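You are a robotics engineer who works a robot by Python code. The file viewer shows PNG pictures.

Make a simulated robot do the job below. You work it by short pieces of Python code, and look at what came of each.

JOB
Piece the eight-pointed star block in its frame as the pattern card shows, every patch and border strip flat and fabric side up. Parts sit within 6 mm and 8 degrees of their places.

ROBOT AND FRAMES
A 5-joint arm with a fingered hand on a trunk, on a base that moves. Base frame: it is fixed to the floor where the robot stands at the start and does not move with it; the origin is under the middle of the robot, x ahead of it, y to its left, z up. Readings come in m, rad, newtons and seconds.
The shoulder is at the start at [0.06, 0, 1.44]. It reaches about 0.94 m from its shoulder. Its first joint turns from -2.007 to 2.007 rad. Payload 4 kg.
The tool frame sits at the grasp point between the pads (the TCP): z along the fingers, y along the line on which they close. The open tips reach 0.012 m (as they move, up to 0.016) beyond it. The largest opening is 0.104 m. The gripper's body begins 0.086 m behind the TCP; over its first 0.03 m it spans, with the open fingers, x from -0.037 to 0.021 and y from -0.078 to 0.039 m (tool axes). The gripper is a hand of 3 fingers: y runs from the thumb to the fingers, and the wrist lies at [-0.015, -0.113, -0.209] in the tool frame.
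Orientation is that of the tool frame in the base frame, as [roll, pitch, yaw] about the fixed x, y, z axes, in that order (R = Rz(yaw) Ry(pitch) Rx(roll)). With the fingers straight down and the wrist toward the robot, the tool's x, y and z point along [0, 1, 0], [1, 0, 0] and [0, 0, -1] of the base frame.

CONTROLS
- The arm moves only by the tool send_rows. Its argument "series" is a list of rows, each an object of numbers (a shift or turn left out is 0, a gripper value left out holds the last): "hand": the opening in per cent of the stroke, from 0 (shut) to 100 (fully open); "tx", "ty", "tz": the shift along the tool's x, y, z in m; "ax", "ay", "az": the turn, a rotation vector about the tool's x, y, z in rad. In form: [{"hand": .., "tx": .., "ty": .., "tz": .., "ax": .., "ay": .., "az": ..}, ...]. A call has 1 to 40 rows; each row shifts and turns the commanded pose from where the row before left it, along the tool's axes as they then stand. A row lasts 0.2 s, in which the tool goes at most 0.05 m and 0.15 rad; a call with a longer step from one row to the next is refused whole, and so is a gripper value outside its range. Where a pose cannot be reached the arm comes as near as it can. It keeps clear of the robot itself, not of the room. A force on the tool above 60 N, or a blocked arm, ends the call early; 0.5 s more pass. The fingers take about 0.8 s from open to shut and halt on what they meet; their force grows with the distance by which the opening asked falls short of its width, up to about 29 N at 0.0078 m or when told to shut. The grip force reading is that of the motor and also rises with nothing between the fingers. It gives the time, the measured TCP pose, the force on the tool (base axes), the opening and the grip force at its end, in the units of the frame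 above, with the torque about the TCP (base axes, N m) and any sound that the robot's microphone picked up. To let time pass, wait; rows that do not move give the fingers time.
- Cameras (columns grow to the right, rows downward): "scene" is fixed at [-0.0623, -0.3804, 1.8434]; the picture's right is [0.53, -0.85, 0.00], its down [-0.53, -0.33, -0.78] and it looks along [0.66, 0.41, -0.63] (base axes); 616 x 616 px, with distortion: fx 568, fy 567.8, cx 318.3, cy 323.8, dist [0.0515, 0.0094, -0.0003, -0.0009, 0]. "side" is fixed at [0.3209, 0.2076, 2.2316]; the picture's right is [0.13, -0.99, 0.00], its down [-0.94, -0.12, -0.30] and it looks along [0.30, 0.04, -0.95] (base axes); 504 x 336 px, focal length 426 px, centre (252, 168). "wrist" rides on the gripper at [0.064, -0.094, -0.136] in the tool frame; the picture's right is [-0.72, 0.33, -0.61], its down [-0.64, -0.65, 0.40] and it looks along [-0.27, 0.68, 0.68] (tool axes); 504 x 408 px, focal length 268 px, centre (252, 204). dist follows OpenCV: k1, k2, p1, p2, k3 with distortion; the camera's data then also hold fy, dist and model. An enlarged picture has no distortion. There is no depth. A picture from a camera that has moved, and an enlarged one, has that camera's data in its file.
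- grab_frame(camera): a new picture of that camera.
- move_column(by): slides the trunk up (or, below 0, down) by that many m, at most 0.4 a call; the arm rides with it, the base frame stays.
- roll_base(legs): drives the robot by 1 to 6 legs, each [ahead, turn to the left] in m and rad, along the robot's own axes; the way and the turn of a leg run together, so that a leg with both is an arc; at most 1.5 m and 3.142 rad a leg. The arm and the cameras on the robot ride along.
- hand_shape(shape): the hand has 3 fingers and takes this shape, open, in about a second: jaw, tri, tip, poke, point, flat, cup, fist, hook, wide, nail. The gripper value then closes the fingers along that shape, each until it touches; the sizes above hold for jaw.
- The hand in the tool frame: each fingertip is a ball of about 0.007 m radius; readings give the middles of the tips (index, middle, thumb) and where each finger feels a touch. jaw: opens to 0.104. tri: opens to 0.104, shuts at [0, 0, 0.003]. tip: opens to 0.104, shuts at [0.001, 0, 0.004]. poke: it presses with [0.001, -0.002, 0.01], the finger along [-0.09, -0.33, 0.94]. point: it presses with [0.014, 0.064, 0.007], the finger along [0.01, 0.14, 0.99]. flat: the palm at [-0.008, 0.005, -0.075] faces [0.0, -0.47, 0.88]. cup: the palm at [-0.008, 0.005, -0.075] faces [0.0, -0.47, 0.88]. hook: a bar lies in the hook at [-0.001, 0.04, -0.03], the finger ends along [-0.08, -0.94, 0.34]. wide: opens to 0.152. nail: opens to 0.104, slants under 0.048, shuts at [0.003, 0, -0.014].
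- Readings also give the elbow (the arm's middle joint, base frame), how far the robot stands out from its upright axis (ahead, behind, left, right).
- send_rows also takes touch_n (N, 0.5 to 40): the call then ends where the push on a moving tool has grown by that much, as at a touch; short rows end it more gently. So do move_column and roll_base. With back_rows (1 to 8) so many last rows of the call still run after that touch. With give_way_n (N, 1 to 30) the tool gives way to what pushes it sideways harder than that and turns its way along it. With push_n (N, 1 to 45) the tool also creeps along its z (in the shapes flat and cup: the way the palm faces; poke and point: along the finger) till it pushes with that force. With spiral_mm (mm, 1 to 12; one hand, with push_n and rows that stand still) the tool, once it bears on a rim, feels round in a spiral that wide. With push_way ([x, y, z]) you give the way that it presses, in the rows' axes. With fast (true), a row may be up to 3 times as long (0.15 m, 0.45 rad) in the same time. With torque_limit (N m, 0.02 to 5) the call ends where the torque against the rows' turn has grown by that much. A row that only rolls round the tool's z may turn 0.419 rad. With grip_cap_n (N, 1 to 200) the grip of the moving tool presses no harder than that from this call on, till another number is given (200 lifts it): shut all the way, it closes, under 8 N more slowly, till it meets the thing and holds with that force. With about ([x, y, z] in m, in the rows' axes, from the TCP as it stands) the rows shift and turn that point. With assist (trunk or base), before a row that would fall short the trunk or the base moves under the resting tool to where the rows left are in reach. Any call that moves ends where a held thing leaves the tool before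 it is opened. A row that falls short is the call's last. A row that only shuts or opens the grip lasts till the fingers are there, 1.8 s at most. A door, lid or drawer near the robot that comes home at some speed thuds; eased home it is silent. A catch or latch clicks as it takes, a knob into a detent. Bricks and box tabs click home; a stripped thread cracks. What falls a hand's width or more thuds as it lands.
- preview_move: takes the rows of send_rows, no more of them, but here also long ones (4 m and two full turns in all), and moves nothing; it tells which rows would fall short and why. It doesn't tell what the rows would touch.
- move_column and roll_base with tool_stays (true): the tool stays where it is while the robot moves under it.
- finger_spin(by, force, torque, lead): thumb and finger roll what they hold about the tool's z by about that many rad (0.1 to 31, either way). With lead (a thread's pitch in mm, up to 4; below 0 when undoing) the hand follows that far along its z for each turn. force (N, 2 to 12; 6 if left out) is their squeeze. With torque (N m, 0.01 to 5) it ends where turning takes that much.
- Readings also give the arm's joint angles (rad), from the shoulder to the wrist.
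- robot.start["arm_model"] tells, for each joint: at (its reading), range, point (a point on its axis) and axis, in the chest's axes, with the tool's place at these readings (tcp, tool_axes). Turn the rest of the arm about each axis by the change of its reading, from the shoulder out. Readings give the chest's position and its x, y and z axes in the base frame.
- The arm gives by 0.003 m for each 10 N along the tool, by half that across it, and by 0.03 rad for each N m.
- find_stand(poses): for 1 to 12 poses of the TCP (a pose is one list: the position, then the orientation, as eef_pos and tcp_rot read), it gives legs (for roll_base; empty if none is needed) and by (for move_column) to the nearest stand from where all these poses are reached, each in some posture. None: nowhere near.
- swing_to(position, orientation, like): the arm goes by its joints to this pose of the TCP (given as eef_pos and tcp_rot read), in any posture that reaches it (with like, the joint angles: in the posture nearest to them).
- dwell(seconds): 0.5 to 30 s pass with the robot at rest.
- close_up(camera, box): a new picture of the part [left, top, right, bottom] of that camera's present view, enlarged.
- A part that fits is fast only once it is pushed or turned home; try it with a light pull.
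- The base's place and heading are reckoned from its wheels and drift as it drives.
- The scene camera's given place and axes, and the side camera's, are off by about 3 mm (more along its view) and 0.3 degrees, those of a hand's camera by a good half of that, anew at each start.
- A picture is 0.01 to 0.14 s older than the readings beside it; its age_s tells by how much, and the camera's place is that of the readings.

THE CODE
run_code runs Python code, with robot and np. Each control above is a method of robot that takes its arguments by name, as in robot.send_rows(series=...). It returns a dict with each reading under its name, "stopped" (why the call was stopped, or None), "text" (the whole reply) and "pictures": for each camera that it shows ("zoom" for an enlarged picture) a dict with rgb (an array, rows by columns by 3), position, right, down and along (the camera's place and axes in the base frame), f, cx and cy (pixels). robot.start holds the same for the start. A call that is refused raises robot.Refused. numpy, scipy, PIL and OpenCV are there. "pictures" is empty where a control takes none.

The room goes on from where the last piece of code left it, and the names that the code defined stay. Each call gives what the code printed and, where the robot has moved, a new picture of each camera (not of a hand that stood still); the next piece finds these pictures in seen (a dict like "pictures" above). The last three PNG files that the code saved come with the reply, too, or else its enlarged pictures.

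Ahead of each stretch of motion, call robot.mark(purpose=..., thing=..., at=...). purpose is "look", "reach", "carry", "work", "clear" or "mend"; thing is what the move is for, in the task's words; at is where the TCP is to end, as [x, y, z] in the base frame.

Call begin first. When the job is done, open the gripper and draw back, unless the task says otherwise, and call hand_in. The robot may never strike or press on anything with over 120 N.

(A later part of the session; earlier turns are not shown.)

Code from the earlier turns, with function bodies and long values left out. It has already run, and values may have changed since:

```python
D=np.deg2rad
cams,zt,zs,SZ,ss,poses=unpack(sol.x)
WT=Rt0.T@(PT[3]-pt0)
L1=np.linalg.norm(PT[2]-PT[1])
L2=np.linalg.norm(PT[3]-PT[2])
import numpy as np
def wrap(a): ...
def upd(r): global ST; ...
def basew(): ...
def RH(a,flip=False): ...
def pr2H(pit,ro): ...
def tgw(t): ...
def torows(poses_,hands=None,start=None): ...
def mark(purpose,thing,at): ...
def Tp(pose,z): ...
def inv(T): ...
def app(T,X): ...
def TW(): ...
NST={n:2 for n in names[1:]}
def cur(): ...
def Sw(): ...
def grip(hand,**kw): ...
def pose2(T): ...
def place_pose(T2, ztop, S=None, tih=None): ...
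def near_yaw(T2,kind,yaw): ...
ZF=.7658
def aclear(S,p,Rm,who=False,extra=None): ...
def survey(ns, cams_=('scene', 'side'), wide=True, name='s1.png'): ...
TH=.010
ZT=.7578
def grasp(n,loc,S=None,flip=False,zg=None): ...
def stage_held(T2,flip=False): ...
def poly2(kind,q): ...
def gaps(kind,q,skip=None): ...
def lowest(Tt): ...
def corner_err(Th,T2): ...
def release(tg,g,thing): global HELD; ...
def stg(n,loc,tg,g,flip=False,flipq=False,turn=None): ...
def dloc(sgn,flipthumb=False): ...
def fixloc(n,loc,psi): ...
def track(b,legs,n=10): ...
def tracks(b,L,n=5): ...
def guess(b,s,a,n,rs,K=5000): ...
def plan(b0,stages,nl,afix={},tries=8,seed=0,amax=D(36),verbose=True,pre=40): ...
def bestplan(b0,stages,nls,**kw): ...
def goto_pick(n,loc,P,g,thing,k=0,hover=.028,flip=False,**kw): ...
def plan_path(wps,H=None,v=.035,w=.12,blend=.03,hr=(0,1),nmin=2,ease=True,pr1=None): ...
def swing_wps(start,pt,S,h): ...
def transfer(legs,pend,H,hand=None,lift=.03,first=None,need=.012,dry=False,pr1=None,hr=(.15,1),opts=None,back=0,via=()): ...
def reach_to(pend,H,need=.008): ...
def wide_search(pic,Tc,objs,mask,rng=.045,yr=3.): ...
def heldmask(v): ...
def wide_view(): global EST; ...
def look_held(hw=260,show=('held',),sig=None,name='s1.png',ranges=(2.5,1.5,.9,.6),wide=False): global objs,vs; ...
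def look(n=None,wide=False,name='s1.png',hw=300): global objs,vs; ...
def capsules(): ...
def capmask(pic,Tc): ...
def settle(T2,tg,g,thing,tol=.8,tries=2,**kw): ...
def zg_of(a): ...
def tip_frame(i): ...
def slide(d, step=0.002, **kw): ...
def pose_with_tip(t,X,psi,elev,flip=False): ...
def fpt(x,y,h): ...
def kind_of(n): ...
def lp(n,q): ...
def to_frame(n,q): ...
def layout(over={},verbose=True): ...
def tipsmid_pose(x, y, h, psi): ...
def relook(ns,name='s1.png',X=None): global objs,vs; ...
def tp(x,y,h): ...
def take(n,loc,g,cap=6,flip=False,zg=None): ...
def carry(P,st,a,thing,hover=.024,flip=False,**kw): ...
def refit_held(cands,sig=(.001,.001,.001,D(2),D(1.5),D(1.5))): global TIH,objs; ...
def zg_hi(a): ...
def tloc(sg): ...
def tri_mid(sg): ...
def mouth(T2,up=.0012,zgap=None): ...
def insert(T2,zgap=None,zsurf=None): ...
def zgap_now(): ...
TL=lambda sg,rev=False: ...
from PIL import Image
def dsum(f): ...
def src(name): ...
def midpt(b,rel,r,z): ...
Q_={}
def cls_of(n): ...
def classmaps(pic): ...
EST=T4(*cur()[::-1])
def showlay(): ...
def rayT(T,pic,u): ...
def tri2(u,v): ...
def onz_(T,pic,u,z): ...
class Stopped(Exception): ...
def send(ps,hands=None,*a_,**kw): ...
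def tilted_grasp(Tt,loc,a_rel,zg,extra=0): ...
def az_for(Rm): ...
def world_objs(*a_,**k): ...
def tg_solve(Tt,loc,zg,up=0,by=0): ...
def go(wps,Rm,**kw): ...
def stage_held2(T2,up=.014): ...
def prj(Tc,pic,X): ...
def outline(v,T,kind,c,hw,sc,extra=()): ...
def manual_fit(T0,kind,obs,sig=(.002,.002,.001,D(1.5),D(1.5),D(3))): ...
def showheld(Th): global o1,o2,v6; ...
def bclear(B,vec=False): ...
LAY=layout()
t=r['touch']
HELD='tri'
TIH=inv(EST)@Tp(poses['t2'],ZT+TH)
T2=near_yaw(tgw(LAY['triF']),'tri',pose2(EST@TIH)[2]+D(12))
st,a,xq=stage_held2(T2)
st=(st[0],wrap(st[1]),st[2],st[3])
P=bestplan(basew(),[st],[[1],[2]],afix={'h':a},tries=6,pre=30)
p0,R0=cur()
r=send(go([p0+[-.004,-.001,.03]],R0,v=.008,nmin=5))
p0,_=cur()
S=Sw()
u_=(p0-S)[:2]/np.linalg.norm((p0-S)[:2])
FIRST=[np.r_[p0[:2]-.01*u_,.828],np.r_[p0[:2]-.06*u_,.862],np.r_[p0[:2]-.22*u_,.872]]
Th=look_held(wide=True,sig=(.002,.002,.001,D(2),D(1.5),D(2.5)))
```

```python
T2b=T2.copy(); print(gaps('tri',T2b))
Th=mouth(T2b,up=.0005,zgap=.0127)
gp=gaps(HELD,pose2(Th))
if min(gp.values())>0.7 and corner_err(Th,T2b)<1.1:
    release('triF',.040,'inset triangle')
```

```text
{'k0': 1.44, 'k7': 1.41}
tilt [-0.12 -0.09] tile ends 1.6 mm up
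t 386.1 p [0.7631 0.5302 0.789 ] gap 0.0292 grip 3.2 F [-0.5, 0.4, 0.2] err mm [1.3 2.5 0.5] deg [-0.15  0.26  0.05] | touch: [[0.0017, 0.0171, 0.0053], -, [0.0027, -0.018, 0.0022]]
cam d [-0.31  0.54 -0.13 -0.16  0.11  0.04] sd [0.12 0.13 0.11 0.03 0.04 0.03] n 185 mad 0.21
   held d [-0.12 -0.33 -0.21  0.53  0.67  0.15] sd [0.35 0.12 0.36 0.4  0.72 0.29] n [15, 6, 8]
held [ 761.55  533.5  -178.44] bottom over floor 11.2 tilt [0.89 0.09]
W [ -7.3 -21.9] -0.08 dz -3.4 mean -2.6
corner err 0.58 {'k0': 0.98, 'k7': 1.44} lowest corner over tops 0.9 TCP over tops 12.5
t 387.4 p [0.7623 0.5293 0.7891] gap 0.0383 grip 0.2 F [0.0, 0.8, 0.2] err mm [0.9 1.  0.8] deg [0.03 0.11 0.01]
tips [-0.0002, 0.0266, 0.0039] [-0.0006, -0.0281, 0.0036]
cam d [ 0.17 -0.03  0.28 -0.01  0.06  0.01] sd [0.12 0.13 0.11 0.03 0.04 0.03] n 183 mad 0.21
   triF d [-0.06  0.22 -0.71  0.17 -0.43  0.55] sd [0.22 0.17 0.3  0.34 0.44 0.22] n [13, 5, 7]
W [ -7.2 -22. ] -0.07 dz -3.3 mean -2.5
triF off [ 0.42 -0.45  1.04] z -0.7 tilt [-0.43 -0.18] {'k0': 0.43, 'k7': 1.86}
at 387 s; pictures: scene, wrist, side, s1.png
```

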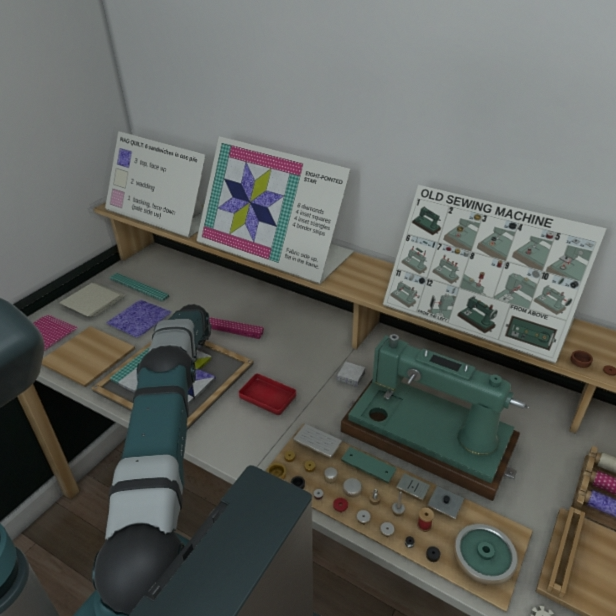

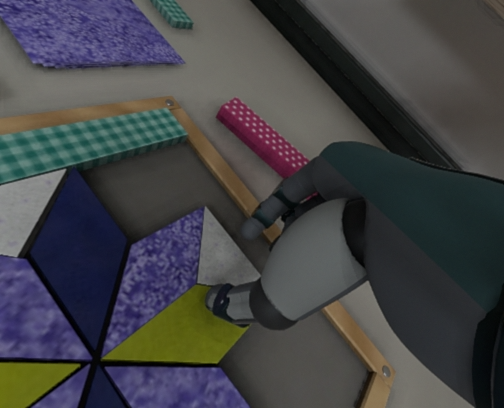

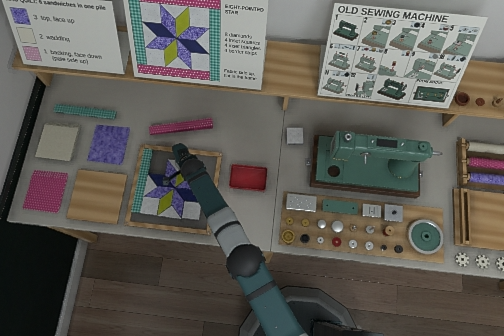

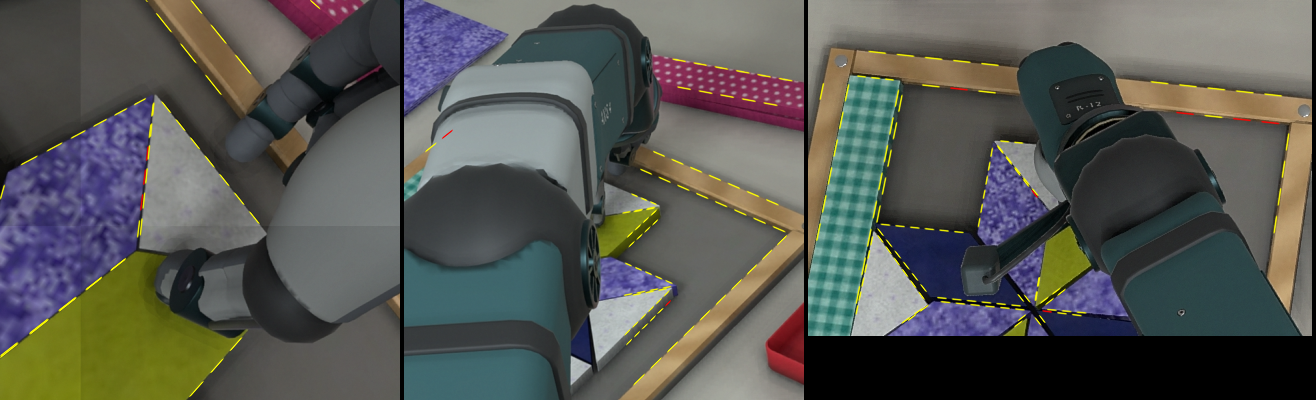

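```python
survey(['sq2'],wide=False)
LAY=layout(); showlay()
LOCS=((0,0),0)
for tg in ['sqFL','sqFR']: print(tg,gaps('sq',tgw(LAY[tg])))
sa=stg('sq2',LOCS,'sqFR','s',turn=D(-7))
pg,Rg,ag=grasp('sq2',LOCS); print(np.degrees(ag),pg,aclear(Sw(),pg,Rg,True),aclear(Sw(),pg+[0,0,.03],Rg,True),np.linalg.norm(pg+Rg@WT-Sw()))
P=bestplan(basew(),sa,[[1,1],[1,2]],tries=5,pre=25)
P0_=dict(B=[(basew(),)],legs=[[]])
try: transfer([],pg+[0,0,.028],RH(ag),lift=.035,dry=True,need=.02)
except Exception as e: print(e)
```

```text
sq2 d [-0.08 -0.12  0.    0.    0.    0.01] sd [0.06 0.05 0.   0.   0.   0.15] n [24, 24]
sq2 [0.9265 0.1305] 7.87
tightest [(('stN', 'triN'), -0.91), (('stN', 'rim'), -0.77), (('stN', 'rim'), -0.22), (('stR', 'rim'), 0.4), (('stR', 'triR'), 0.46), (('stF', 'rim'), 0.48), (('stR', 'rim'), 0.6)]
{'sqFL': ([73.1, 71.9], 0.3), 'sqFR': ([74.1, -73.2], 0.6), 'stF': ([119.5, -16.0], 90.1), 'stN': ([-120.6, 15.6], 269.9), 'stR': ([-15.5, -119.6], 0.0)}
sqFL {'k0': 2.42, 'stL': 1.93, 'k1': 1.51, 'triF': 2.15}
sqFR {'k7': 1.56, 'k6': 0.59, 'triR': 3.91, 'triF': 2.52}
-1.2519707333577368 [0.9268 0.1304 0.7801] (0.039, 0, 'head') (0.039, 0, 'head') 0.6804198567781478
[1, 1] cost 0.72 a {'s': -4} [(0.05, -3)] -> (0.15 0.02 h89) al2 r0.66 | [(0.41, 2)] -> (0.15 0.43 h91) al-4 r0.49
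[1, 2] cost 0.82 a {'s': -2} [(0.01, -5)] -> (0.15 -0.02 h87) al5 r0.66 | [(0.05, 3), (0.37, 0)] -> (0.15 0.40 h90) al-1 r0.48
transfer (0, 0) (0.026, 15, 'tray') (9, 0, '') rows 13 legs []
at 387 s; pictures: s1.png
```

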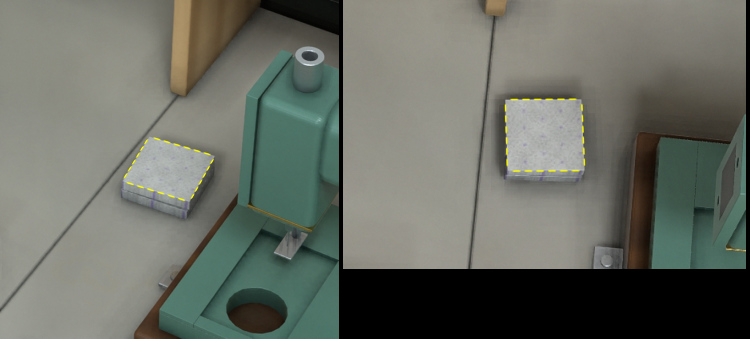

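```python
print(L1+L2)
ps,u=plan_path([cur()[0]+[0,0,.035],pg+[0,0,.03],pg+[.004,0,0]],RH(ag),v=.045,w=.135,blend=.01)
t=robot.preview_move(series=torows(ps,None))['text']; print(t[:300])
if 'every row is in reach' in t:
    goto_pick('sq2',LOCS,P0_,.073,'corner square',need=.02)
    look('sq2',wide=True)
```

```text
0.6980521169533784
every row is in reach
fingertips at the last pose, as now bent (base frame): [[0.966, 0.157, 0.779], [0.936, 0.145, 0.831], [0.911, 0.15, 0.78]]
transfer (0, 0) (0.026, 15, 'tray') (9, 0, '') rows 13 legs []
t 390.4 p [0.9273 0.1298 0.8074] gap 0.0723 grip 0.0 F [-0.1, 0.7, -0.2] err mm [ 0.5 -0.5 -0.7] deg [-0.02 -0.09  0.04]
wide [ 0. -3.] -0.2 score 17 of 48 pts
cam d [-1.53  1.52 -0.57 -0.    0.03  0.12] sd [0.73 0.84 0.51 0.12 0.11 0.34] n 19 mad 0.12
cam d [ 0.01  0.08 -0.04 -0.03  0.01  0.02] sd [0.61 0.68 0.37 0.09 0.09 0.24] n 19 mad 0.12
   sq2 d [ 0.01 -0.    0.    0.    0.   -0.04] sd [0.49 0.49 0.   0.   0.   0.25] n [19]
W [ -8.3 -22.4] -0.11 dz -1.6 mean -2.5
base [ 0.1514 -0.0301] 92.7 clear [0.069 0.769 0.844 0.172]
at 390 s; pictures: scene, wrist, side, s1.png
```

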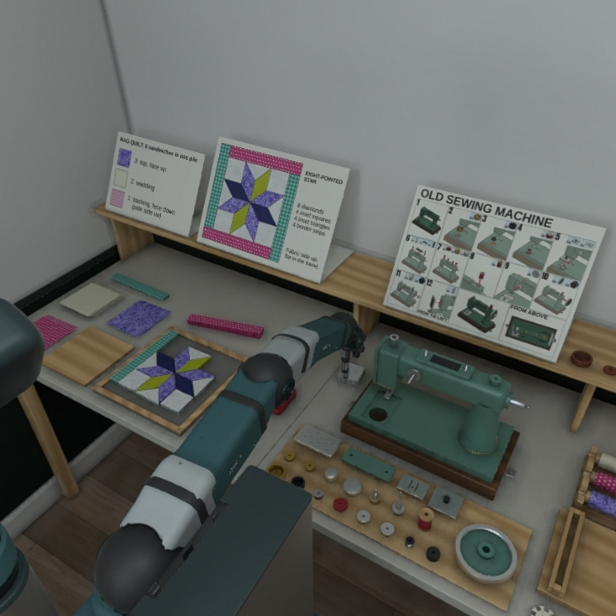

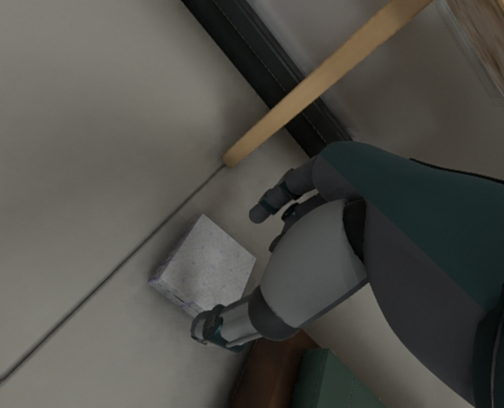

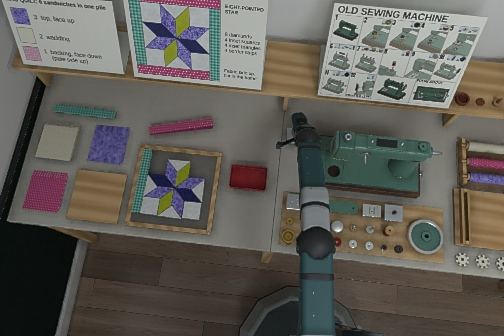

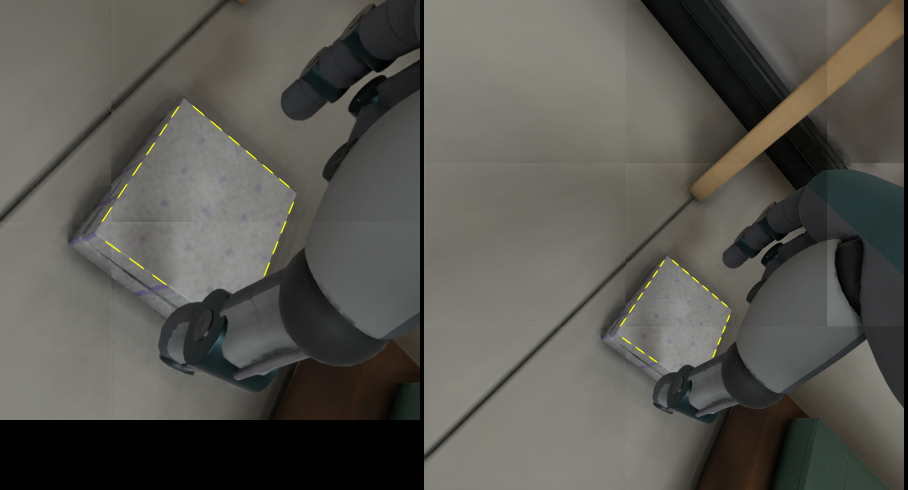

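```python
Th=take('sq2',LOCS,.073,zg=.0024)
print(TIH[:3,3],NST,(inv(Th)@EST)[:3,3])
T2=near_yaw(tgw(np.array([.0740,-.0733,D(.8)])),'sq',pose2(EST@TIH)[2]+D(-7)); print(np.degrees(T2[2]-pose2(EST@TIH)[2]),gaps('sq',T2))
for d in [(.0745,-.0730,1.0),(.0743,-.0733,1.2),(.0745,-.0733,1.0)]: print(d,gaps('sq',tgw(np.array([d[0],d[1],D(d[2])]))))
st,a=stage_held(T2)
P=bestplan(basew(),[st],[[1],[2]],afix={'h':a},tries=5,pre=25)
transfer(P['legs'][0],st[0]+[0,0,.024],RH(a),lift=.04,dry=True,need=.02)
```

```text
a -1.2 [[(7.2, 'sq2'), (279.9, 'frame'), (279.9, 'frame')], [(7.8, 'sq2'), (259.2, 'frame'), (259.2, 'frame')]] (0.039, 0, 'head')
t 391.7 p [0.928  0.1304 0.78  ] gap 0.0723 grip 0.2 F [0.6, 0.3, 0.8] err mm [ 1.2  0.  -0.2] deg [ 0.04 -0.14  0.04]
t 393.2 p [0.928  0.1304 0.7801] gap 0.0531 grip 5.9 F [0.6, -0.2, 0.6] err mm [ 1.   0.  -0.1] deg [ 0.03 -0.12  0.03] | touch: [[-0.0007, 0.0274, 0.0039], -, [0.0004, -0.032, 0.0033]]
tips [0.0001, 0.0315, 0.004] [0.0003, -0.0377, 0.0023]
cam d [ 0.82  0.12  0.2  -0.01 -0.02  0.07] sd [0.44 0.46 0.48 0.1  0.1  0.21] n 26 mad 0.27
   sq2 d [-0.25 -0.76  0.    0.    0.   -1.8 ] sd [0.26 0.12 0.   0.   0.   0.44] n [5, 10, 0]
   held d [-2.54  0.22 -0.18  0.52  0.33 -0.08] sd [0.28 0.12 0.37 0.33 0.24 0.18] n [16, 16, 5]
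held [924.89 130.63   7.83] bottom over floor 2.1 tilt [ 0.37 -0.46]
W [ -7.4 -24.1] -0.02 dz -2.2 mean -2.4
[ 0.0005 -0.003   0.0025] {'sq1': 0, 'sq2': 1, 'p1': 0, 'p2': 0, 'g': 0, 'n': 0, 't1': 0, 't2': 0, 'pk': 2, 'tl': 1, 'tmp': 0} [ 0.003  -0.0004  0.0026]
-5.954313528232898 {'k7': 1.73, 'k6': 0.61, 'triR': 3.93, 'triF': 2.52}
(0.0745, -0.073, 1.0) {'k7': 1.52, 'k6': 1.22, 'triR': 4.54, 'triF': 2.13}
(0.0743, -0.0733, 1.2) {'k7': 1.72, 'k6': 1.12, 'triR': 4.43, 'triF': 2.32}
(0.0745, -0.0733, 1.0) {'k7': 1.82, 'k6': 1.21, 'triR': 4.53, 'triF': 2.43}
[1] cost 0.54 a {'h': -1} [(0.41, 0)] -> (0.13 0.38 h92) al0 r0.51
[2] cost 0.66 a {'h': -1} [(0.22, 0), (0.2, 0)] -> (0.13 0.38 h92) al0 r0.51
transfer None (0.005, 18, 'bed') (0.044, 18, 'parts') rows 9 legs [(0.415, -0.3)]
Traceback (most recent call last):
  File "code192", line 8, in <module>
    transfer(P['legs'][0],st[0]+[0,0,.024],RH(a),lift=.04,dry=True,need=.02)
    ~~~~~~~~^^^^^^^^^^^^^^^^^^^^^^^^^^^^^^^^^^^^^^^^^^^^^^^^^^^^^^^^^^^^^^^^
Exception: no clear transfer
at 393 s; pictures: scene, wrist, side, s1.png
```

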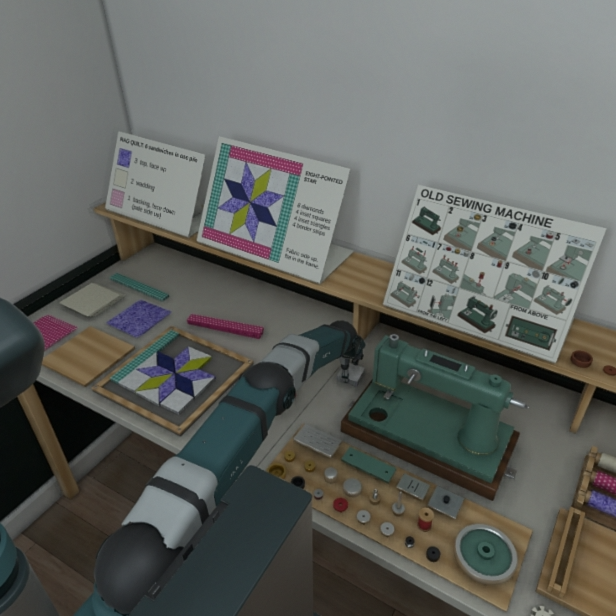

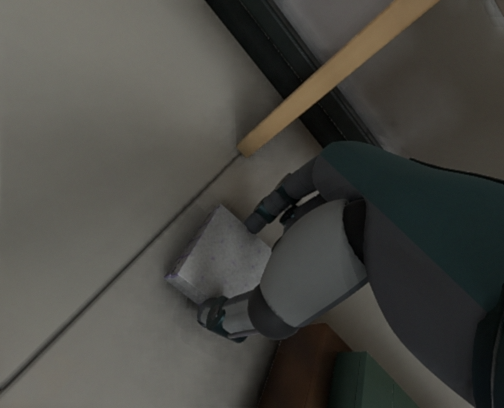

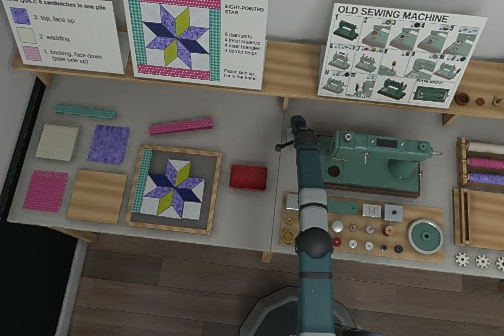

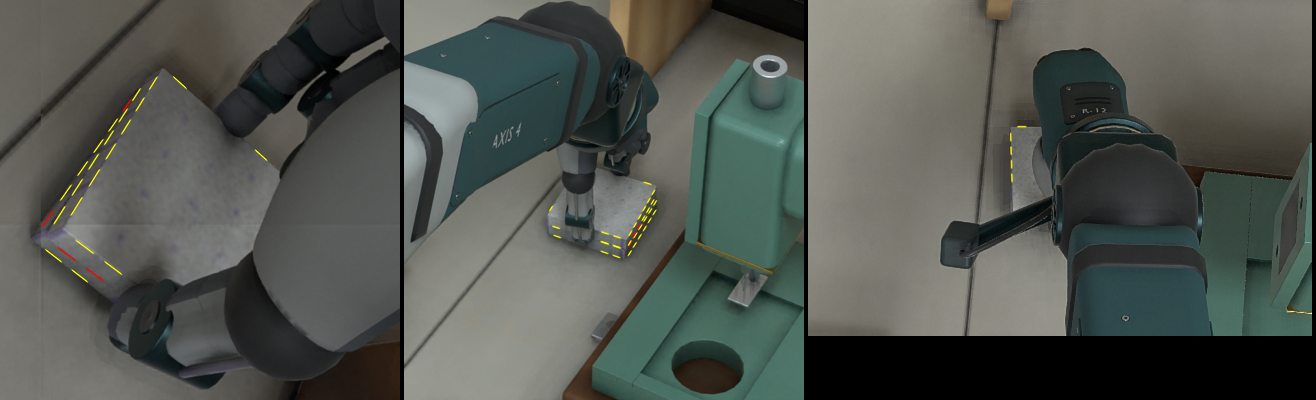

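```python
T2=near_yaw(tgw(np.array([.0746,-.0731,D(1.0)])),'sq',T2[2]); st,a=stage_held(T2)
Th=carry(P,st,a,'corner square',back=D(8),opts=[(0,.015),(0,.025),(0,.035)],need=.02)
```

```text
transfer (0, 0.015) (0.02, 22, 'parts2') (0.02, 18, 'parts2') rows 7 legs [(0.415, -0.3)]
t 395.0 p [0.7624 0.1349 0.8203] gap 0.0538 grip 5.6 F [-0.7, 0.0, -0.1] err mm [ 0.6 -0.9  0.5] deg [ 0.19 -0.29 -0.07] | touch: [[-0.0006, 0.0268, 0.0045], -, [-0.0003, -0.0312, 0.0039]]
t 397.6 p [0.7441 0.5388 0.8199] gap 0.0538 grip 6.3 F [-0.3, 0.2, 0.2] | touch: [[-0.0007, 0.0276, 0.0043], -, [-0.0005, -0.0315, 0.0037]]
base [0.133  0.3805] 92.1
reach (0.082, 18, 'tray')
t 398.8 p [0.7524 0.4616 0.8049] gap 0.0538 grip 6.0 F [-0.5, -0.4, -0.6] err mm [0.6 1.2 0.1] deg [ 0.2  -0.03  0.05] | touch: [[-0.0003, 0.0265, 0.0038], -, [0.0003, -0.0309, 0.0043]]
wide [0.8 8.2] -0.0 score 209 of 907 pts
cam d [-0.98  1.19 -0.27 -0.05 -0.11 -0.11] sd [0.23 0.28 0.23 0.07 0.07 0.06] n 168 mad 0.23
W [ -8.3 -14.1] -0.12 dz -1.9 mean -2.4
cam d [ 0.06  0.33  0.12 -0.08  0.02 -0.02] sd [0.1  0.14 0.12 0.04 0.03 0.03] n 189 mad 0.25
   held d [ 0.54 -0.29 -0.56 -0.08 -0.78  0.37] sd [0.12 0.07 0.14 0.27 0.22 0.17] n [14, 18, 0]
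held [749.34 469.9    2.63] bottom over floor 26.0 tilt [-0.51 -0.34]
W [ -8.5 -13.7] -0.14 dz -1.8 mean -2.4
target [748.7546 460.8239   2.0729] tilt needed [0.2716 0.0001] in hand [ 0.0002 -0.0025  0.0031] base [0.1327 0.3903 1.6056] [0.1224 0.4694 0.4231 0.1858]
at 399 s; pictures: scene, wrist, side, s1.png
```

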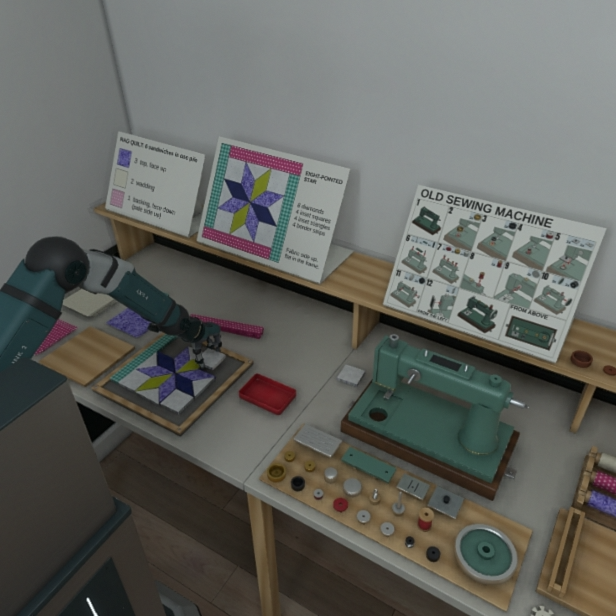

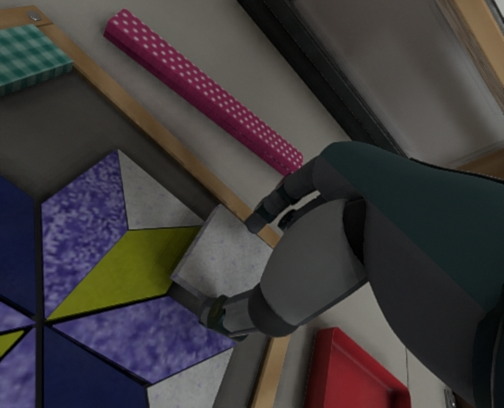

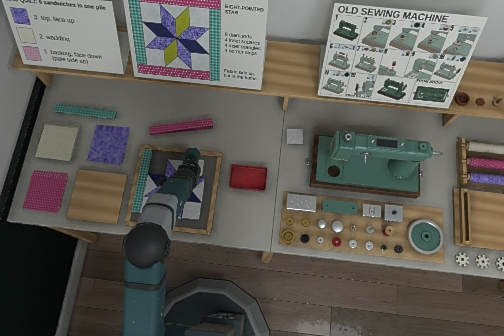

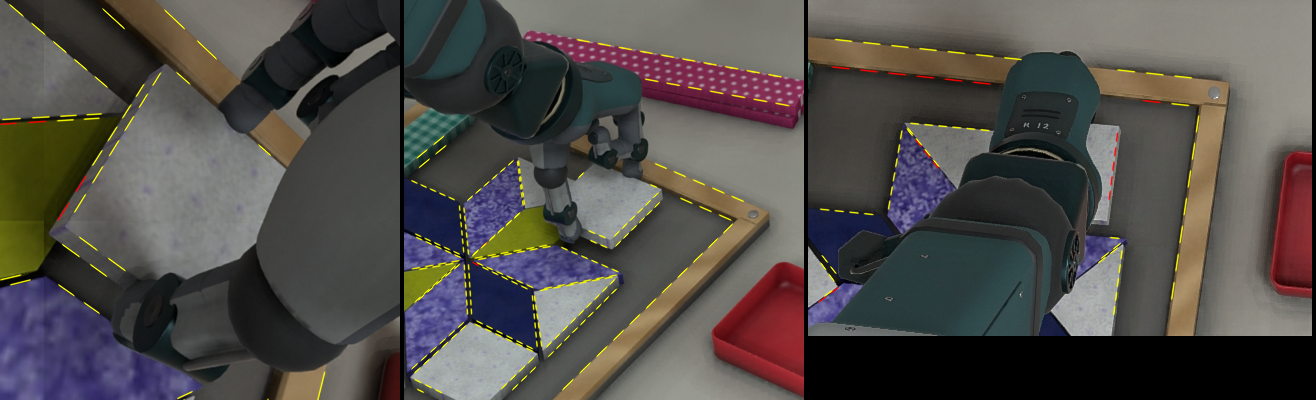

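```python
survey(['sq2'],name='s2.png')
print(gaps('sq',T2))
Th=mouth(T2,up=.0004,zgap=.0126)
gp=gaps(HELD,pose2(Th))
if min(gp.values())>0.7 and corner_err(Th,T2)<1.2:
    release('sqFR',.066,'corner square')
```

```text
sq2 d [-0.01 -0.25  0.    0.    0.   -0.06] sd [0.06 0.05 0.   0.   0.   0.14] n [35, 30]
sq2 [0.9255 0.1303] 5.77
{'k7': 1.62, 'k6': 1.32, 'triR': 4.63, 'triF': 2.23}
tilt [0.27 0.  ] tile ends 0.5 mm up
t 400.2 p [0.7518 0.4611 0.7901] gap 0.0537 grip 6.5 F [-0.4, -0.7, 0.0] err mm [0.5 0.4 0.7] deg [ 0.07 -0.05  0.09] | touch: [[0.0, 0.0267, 0.0047], -, [-0.0001, -0.0309, 0.0039]]
cam d [-0.23 -0.14 -0.82 -0.17 -0.06  0.09] sd [0.08 0.14 0.1  0.04 0.03 0.03] n 187 mad 0.21
   held d [ 0.05 -0.04 -0.12 -0.21 -0.08 -0.07] sd [0.11 0.07 0.13 0.26 0.2  0.16] n [17, 18, 0]
held [748.9  460.44   2.11] bottom over floor 10.0 tilt [-0.15  0.09]
W [ -7.8 -15.3] -0.11 dz -2.2 mean -2.5
corner err 0.43 {'k7': 2.0, 'k6': 1.47, 'triR': 4.79, 'triF': 2.6} lowest corner over tops -0.1 TCP over tops 13.2
t 401.2 p [0.7519 0.4599 0.7901] gap 0.0678 grip 0.0 F [-0.2, 0.1, 0.0] err mm [ 0.6 -0.5  1.1] deg [0.23 0.02 0.02]
tips [0.0005, 0.0401, 0.0043] [0.0003, -0.041, 0.0037]
cam d [-0.25  0.02  0.02 -0.03 -0.03 -0.01] sd [0.08 0.14 0.1  0.04 0.03 0.03] n 178 mad 0.22
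   sqFR d [-0.16 -0.14  0.04  0.34  0.06 -0.12] sd [0.1  0.07 0.11 0.2  0.16 0.15] n [13, 23, 6]
W [ -7.9 -15.2] -0.11 dz -2.2 mean -2.4
sqFR off [ 2.16 -1.19  0.91] z 0.0 tilt [ 0.06 -0.34] {'k7': 2.12, 'k6': 1.25, 'triR': 4.57, 'triF': 2.79}
at 401 s; pictures: scene, wrist, side, s2.png, s1.png
```

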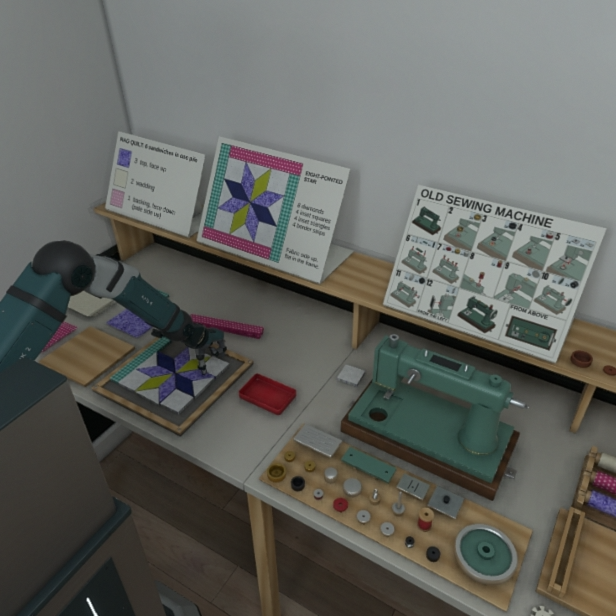

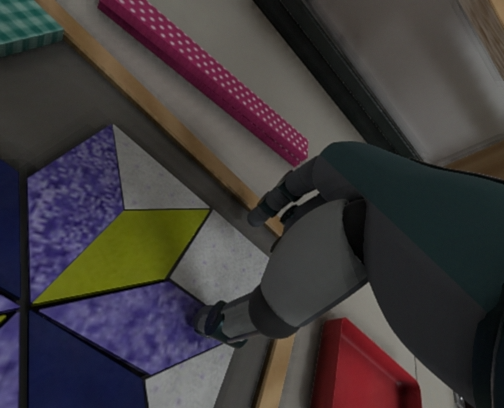

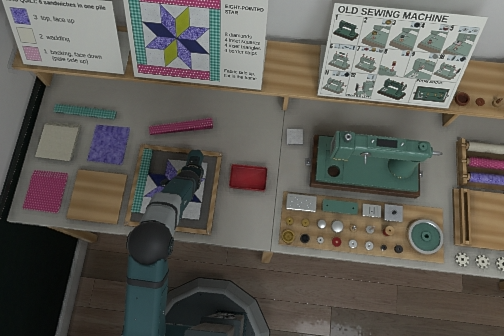

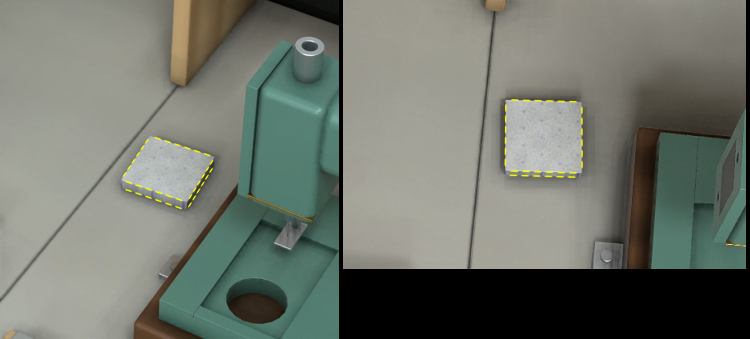

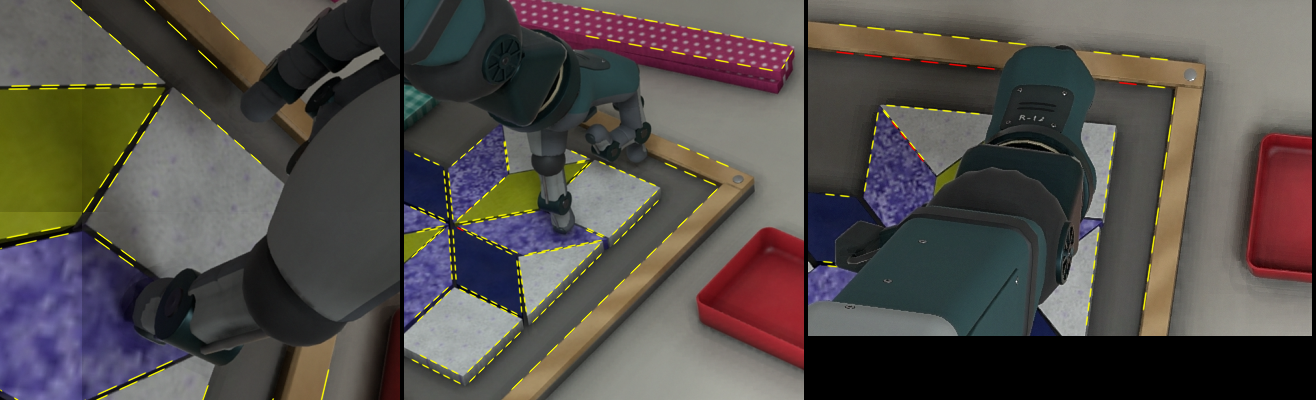

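```python
sa=stg('sq2',LOCS,'sqFL','s',turn=D(-5))
for a_ in [-4,-8,-12,-16]:
    try: Q_[a_]=bestplan(basew(),sa,[[1,1]],afix={'s':D(a_)},tries=5,pre=25)
    except ValueError: pass
Image.fromarray(np.zeros((8,8,3),np.uint8)).save('s.png')
```

```text
[1, 1] cost 1.12 a {'s': -4} [(-0.34, 4)] -> (0.16 0.05 h96) al0 r0.66 | [(0.53, -2)] -> (0.11 0.58 h94) al-4 r0.53
[1, 1] no plan
[1, 1] no plan
[1, 1] no plan
at 401 s; pictures: s.png
```

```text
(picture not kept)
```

```python
P=Q_[-4]
goto_pick('sq2',LOCS,P,.073,'corner square',hover=.036,need=.02)
look('sq2',wide=True)
```

```text
transfer (0, 0) (0.072, 3, 'shelf') (0.041, 5, 'bracket') rows 7 legs [(-0.337, 4.5)]
t 403.1 p [0.9051 0.405  0.8059] gap 0.0736 grip 0.1 F [0.2, 0.3, 0.1] err mm [ 0.7 -0.7 -0.2] deg [ 0.21  0.38 -0.16]
t 405.1 p [0.9255 0.134  0.8052] gap 0.0736 grip 0.0 F [0.3, -0.8, -0.1]
base [0.154  0.0555] 96.8
wide [ 0.8 -3.8] 0.6 score 15 of 48 pts
cam d [-0.06  2.61 -0.25  0.02  0.01 -0.27] sd [0.71 0.82 0.48 0.11 0.11 0.33] n 28 mad 0.12
cam d [ 0.14  0.24 -0.01 -0.    0.01 -0.11] sd [0.6  0.67 0.36 0.09 0.09 0.24] n 28 mad 0.11
   sq2 d [-0.01 -0.01  0.    0.    0.    0.2 ] sd [0.49 0.49 0.   0.   0.   0.25] n [25]
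W [ -6.4 -21.5] 0.19 dz -2.2 mean -2.4
base [0.1552 0.05  ] 97.1 clear [0.052 0.766 0.764 0.147]
at 405 s; pictures: scene, wrist, side, s1.png
```

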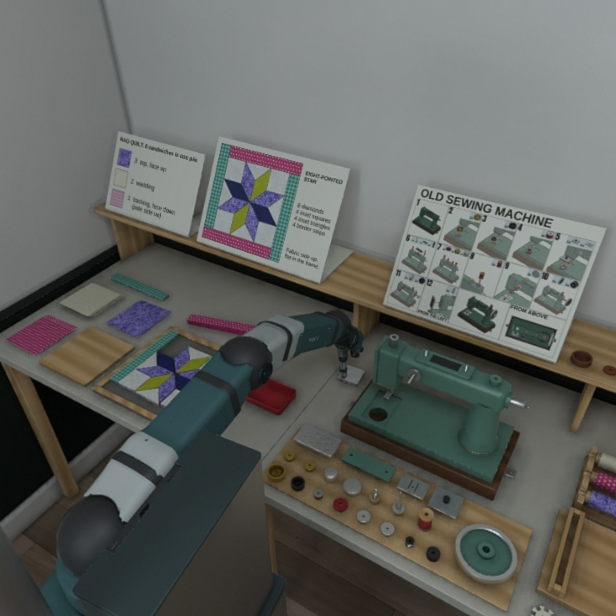

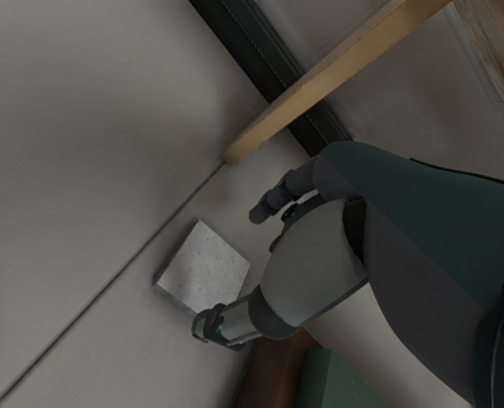

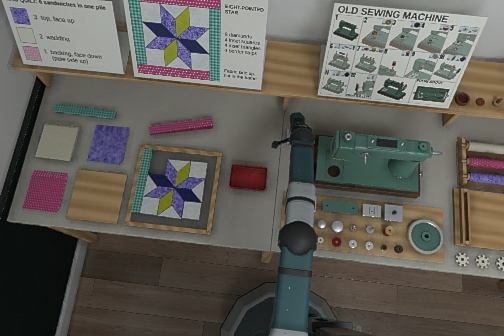

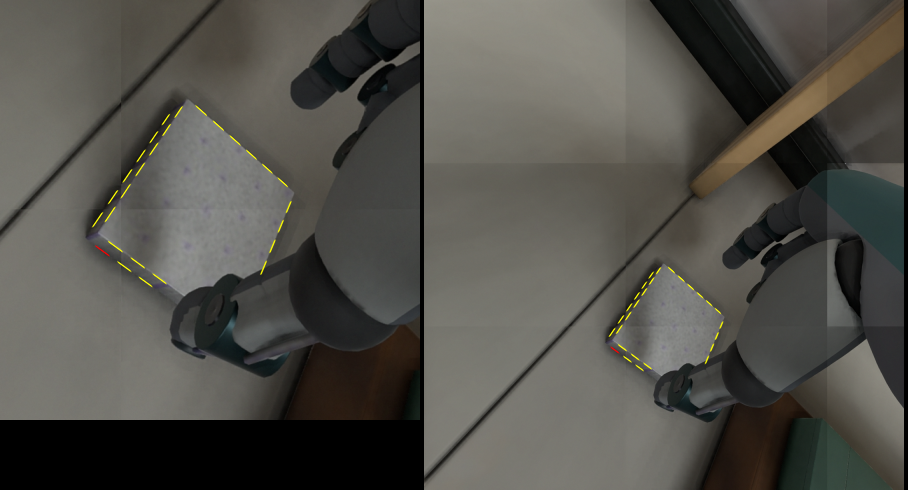

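```python
Th=take('sq2',LOCS,.073,zg=.0024)
print(TIH[:3,3],NST,(inv(Th)@EST)[:3,3])
LAY=layout(); showlay()
T2=near_yaw(tgw(LAY['sqFL']),'sq',pose2(EST@TIH)[2]+D(-5)); print(np.degrees(T2[2]-pose2(EST@TIH)[2]),gaps('sq',T2))
st,a=stage_held(T2)
P=bestplan(basew(),[st],[[1],[2]],afix={'h':a},tries=5,pre=25)
for bk in [0,4,8]:
    try: transfer(P['legs'][0],st[0]+[0,0,.024],RH(a),lift=.045,dry=True,need=.018,back=D(bk),opts=[(0,.015),(0,.025),(0,.035)])
    except Exception as e: pass
```

```text
a -3.9 [[(7.2, 'sq2'), (280.9, 'frame'), (280.9, 'frame')], [(7.8, 'sq2'), (257.7, 'frame'), (257.7, 'frame')]] (0.043, 3, 'bed')
t 407.1 p [0.9263 0.1325 0.7697] gap 0.0736 grip 0.1 F [-0.9, -0.2, -0.3] err mm [ 0.5  2.2 -0.5] deg [0.   0.32 0.05]
t 408.6 p [0.9263 0.1325 0.7696] gap 0.0534 grip 6.0 F [0.1, -0.2, -0.7] err mm [ 0.5  1.9 -0.5] deg [0.   0.27 0.05] | touch: [[0.0003, 0.0276, 0.0044], -, [-0.0005, -0.031, 0.0031]]
tips [0.0003, 0.0321, 0.0039] [-0.0002, -0.0364, 0.0037]
cam d [-0.2   1.53 -0.21  0.01  0.02 -0.15] sd [0.61 0.52 0.53 0.1  0.1  0.23] n 18 mad 0.19
   held d [-1.37 -0.8   0.38  0.46 -0.12  0.1 ] sd [0.25 0.15 0.37 0.39 0.25 0.19] n [18, 14, 4]
held [923.78 130.62   5.92] bottom over floor -7.9 tilt [-0.05 -0.47]
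W [ -7.3 -20.2] 0.07 dz -1.7 mean -2.2
[-0.001  -0.0018  0.002 ] {'sq1': 0, 'sq2': 0, 'p1': 0, 'p2': 0, 'g': 0, 'n': 0, 't1': 0, 't2': 0, 'pk': 2, 'tl': 1, 'tmp': 0} [0.0018 0.0011 0.0019]
tightest [(('stN', 'triN'), -0.91), (('stN', 'rim'), -0.77), (('stN', 'rim'), -0.22), (('stF', 'rim'), 0.21), (('stF', 'sqFR'), 0.32), (('stR', 'rim'), 0.4), (('stR', 'triR'), 0.49)]
{'sqFL': ([73.1, 71.9], 0.4), 'stF': ([119.6, -16.0], 90.1), 'stN': ([-120.6, 15.6], 269.9), 'stR': ([-15.4, -119.7], 0.0)}
-4.496144144647798 {'k0': 2.43, 'stL': 1.92, 'k1': 1.56, 'triF': 2.15}
[1] cost 0.66 a {'h': -4} [(0.53, -2)] -> (0.10 0.58 h95) al-3 r0.54
[2] cost 0.78 a {'h': -4} [(0.17, -2), (0.36, -1)] -> (0.11 0.58 h93) al-3 r0.53
transfer None (0.008, 18, 'bed') (0.044, 17, 'tray') rows 6 legs [(0.533, -1.6)]
transfer (0, 0.015) (0.037, 18, 'bed') (0.024, 17, 'tray') rows 6 legs [(0.533, -1.6)]
transfer (0, 0.015) (0.024, 17, 'tray') (0.024, 18, 'tray') rows 6 legs [(0.533, -1.6)]
at 409 s; pictures: scene, wrist, side, s1.png
```

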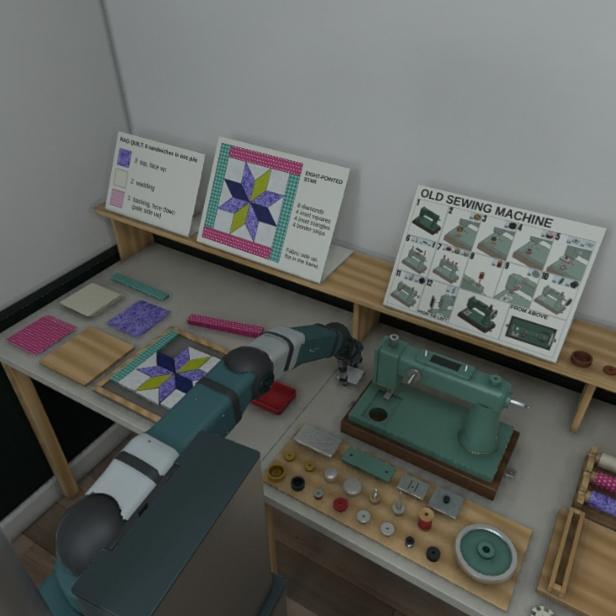

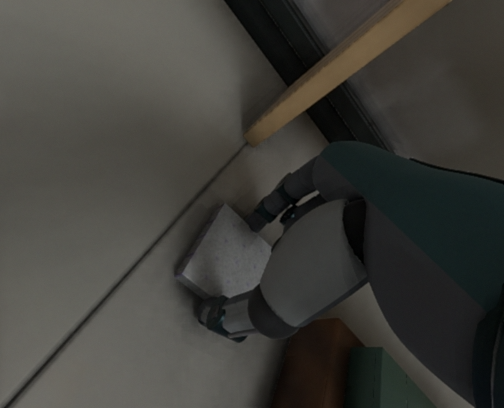

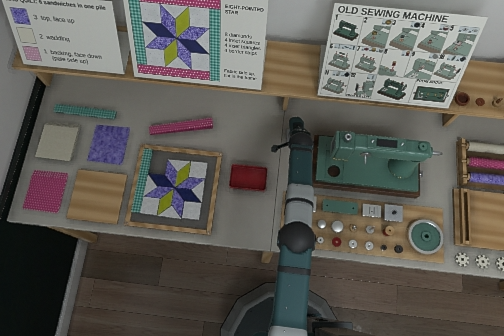

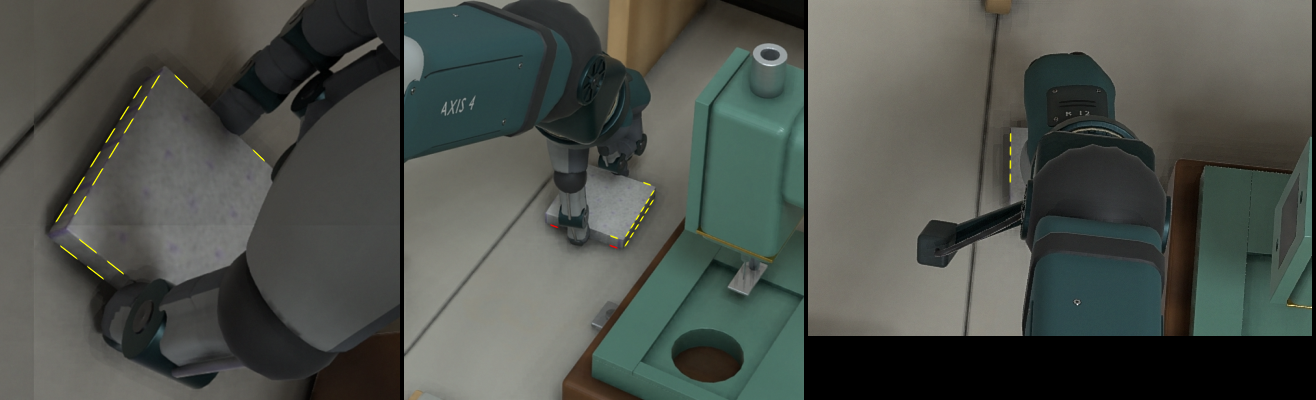

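```python
Th=carry(P,st,a,'corner square',lift=.045,need=.018,back=D(4),opts=[(0,.015)])
```

```text
transfer (0, 0.015) (0.037, 18, 'bed') (0.024, 17, 'tray') rows 6 legs [(0.533, -1.6)]
t 410.5 p [0.8033 0.1412 0.8219] gap 0.0540 grip 6.3 F [0.1, -0.4, -0.3] err mm [0.8 0.1 2.1] deg [-0.06 -0.27  0.06] | touch: [[0.001, 0.0281, 0.0038], -, [0.0, -0.0308, 0.0021]]
t 413.7 p [0.7515 0.6457 0.8207] gap 0.0540 grip 5.7 F [-0.4, -0.5, 0.7] | touch: [[0.0005, 0.0281, 0.0043], -, [0.0005, -0.0318, 0.003]]
base [0.1036 0.5736] 95.4
reach (0.191, 3, 'shelf')
t 414.7 p [0.7462 0.6063 0.8053] gap 0.0540 grip 6.2 F [0.2, -1.0, 0.0] err mm [-0.1 -0.6  0.5] deg [-0.15  0.02  0.16] | touch: [[0.0, 0.0271, 0.0038], -, [-0.0001, -0.0308, 0.0023]]
wide [-2.2  5.2] -0.2 score 193 of 1124 pts
cam d [ 1.21  0.21 -1.93 -0.12 -0.18  0.03] sd [0.27 0.18 0.27 0.04 0.07 0.05] n 129 mad 0.23
   pk d [-0.01 -0.88  0.    0.    0.    0.1 ] sd [0.36 0.23 0.   0.   0.   0.24] n [10]
W [ -9.8 -10.3] -0.22 dz -3.0 mean -2.1
cam d [ 0.05  0.75  0.54 -0.01  0.09 -0.01] sd [0.13 0.1  0.16 0.02 0.04 0.02] n 149 mad 0.20
   held d [-0.56  0.2   0.84  0.29 -0.19  0.51] sd [0.12 0.08 0.14 0.23 0.23 0.17] n [16, 18, 16]
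held [743.25 611.77   2.14] bottom over floor 26.9 tilt [-0.41 -0.61]
W [-10.   -9.5] -0.22 dz -2.6 mean -2.1
target [744.5456 605.8062   1.4281] tilt needed [ 0.8294 -0.058 ] in hand [-0.0008 -0.0023  0.0012] base [0.1039 0.5838 1.6601] [0.3015 0.3218 0.229  0.1968]
at 415 s; pictures: scene, wrist, side, s1.png
```

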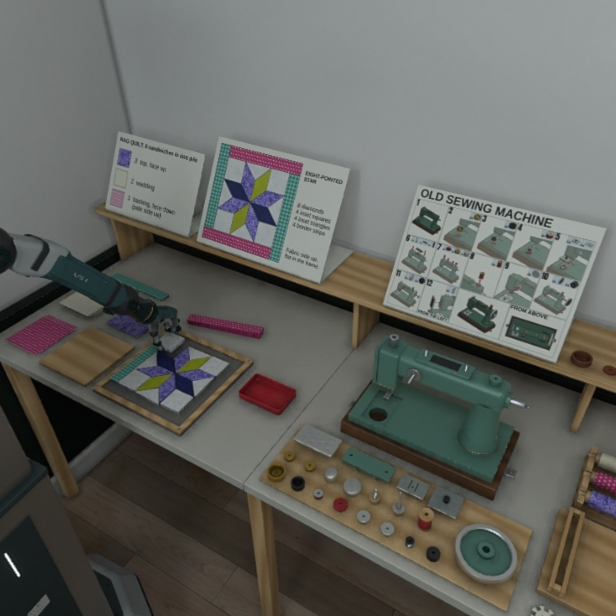

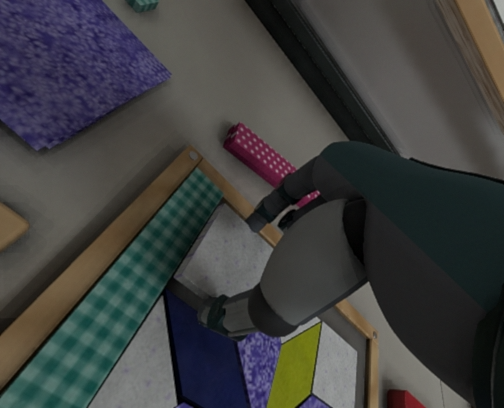

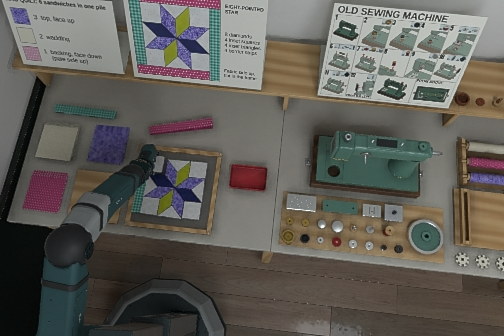

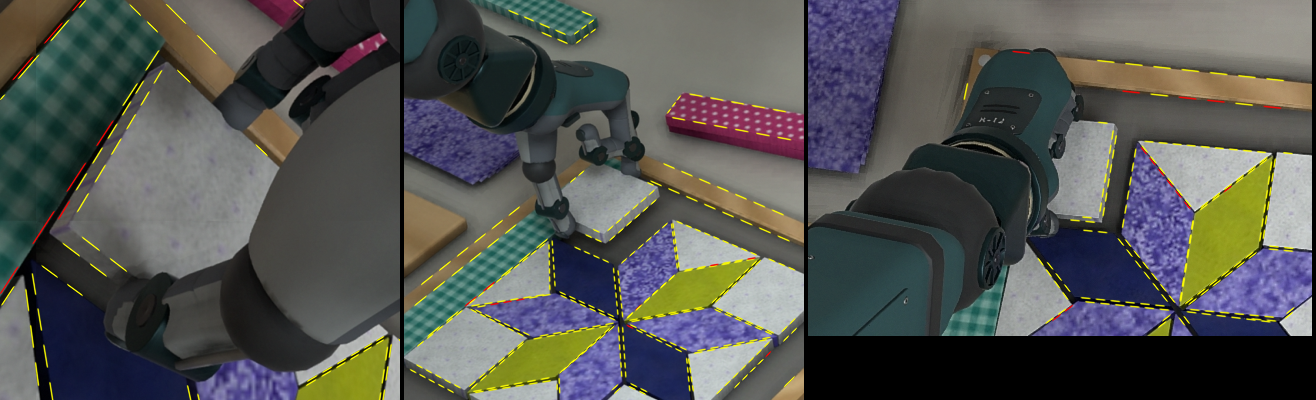

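```python
Th=mouth(T2,up=.0005,zgap=.0126)
gp=gaps(HELD,pose2(Th))
if min(gp.values())>0.8 and corner_err(Th,T2)<1.2:
    release('sqFL',.066,'corner square')
```

```text
tilt [ 0.83 -0.06] tile ends 1.5 mm up
t 415.8 p [0.747  0.6078 0.7912] gap 0.0537 grip 6.5 F [1.0, 0.3, 0.1] err mm [0.1 1.  2.8] deg [ 0.07  0.04 -0.26] | touch: [[0.0, 0.0277, 0.0035], -, [0.0009, -0.0307, 0.0036]]
cam d [-0.48  0.34  0.83  0.09  0.1  -0.14] sd [0.13 0.09 0.12 0.03 0.03 0.03] n 157 mad 0.20
   held d [ 0.03  0.09 -0.18  0.2   0.24 -0.53] sd [0.1  0.07 0.11 0.21 0.2  0.15] n [17, 18, 17]
held [743.71 606.38   0.72] bottom over floor 12.3 tilt [ 0.27 -1.13]
W [ -9.9 -10.7] -0.18 dz -2.3 mean -2.1
corner err 1.52 {'k0': 2.67, 'stL': 1.43, 'k1': 0.39, 'triF': 2.39} lowest corner over tops 1.6 TCP over tops 13.6
at 416 s; pictures: scene, wrist, side, s1.png
```

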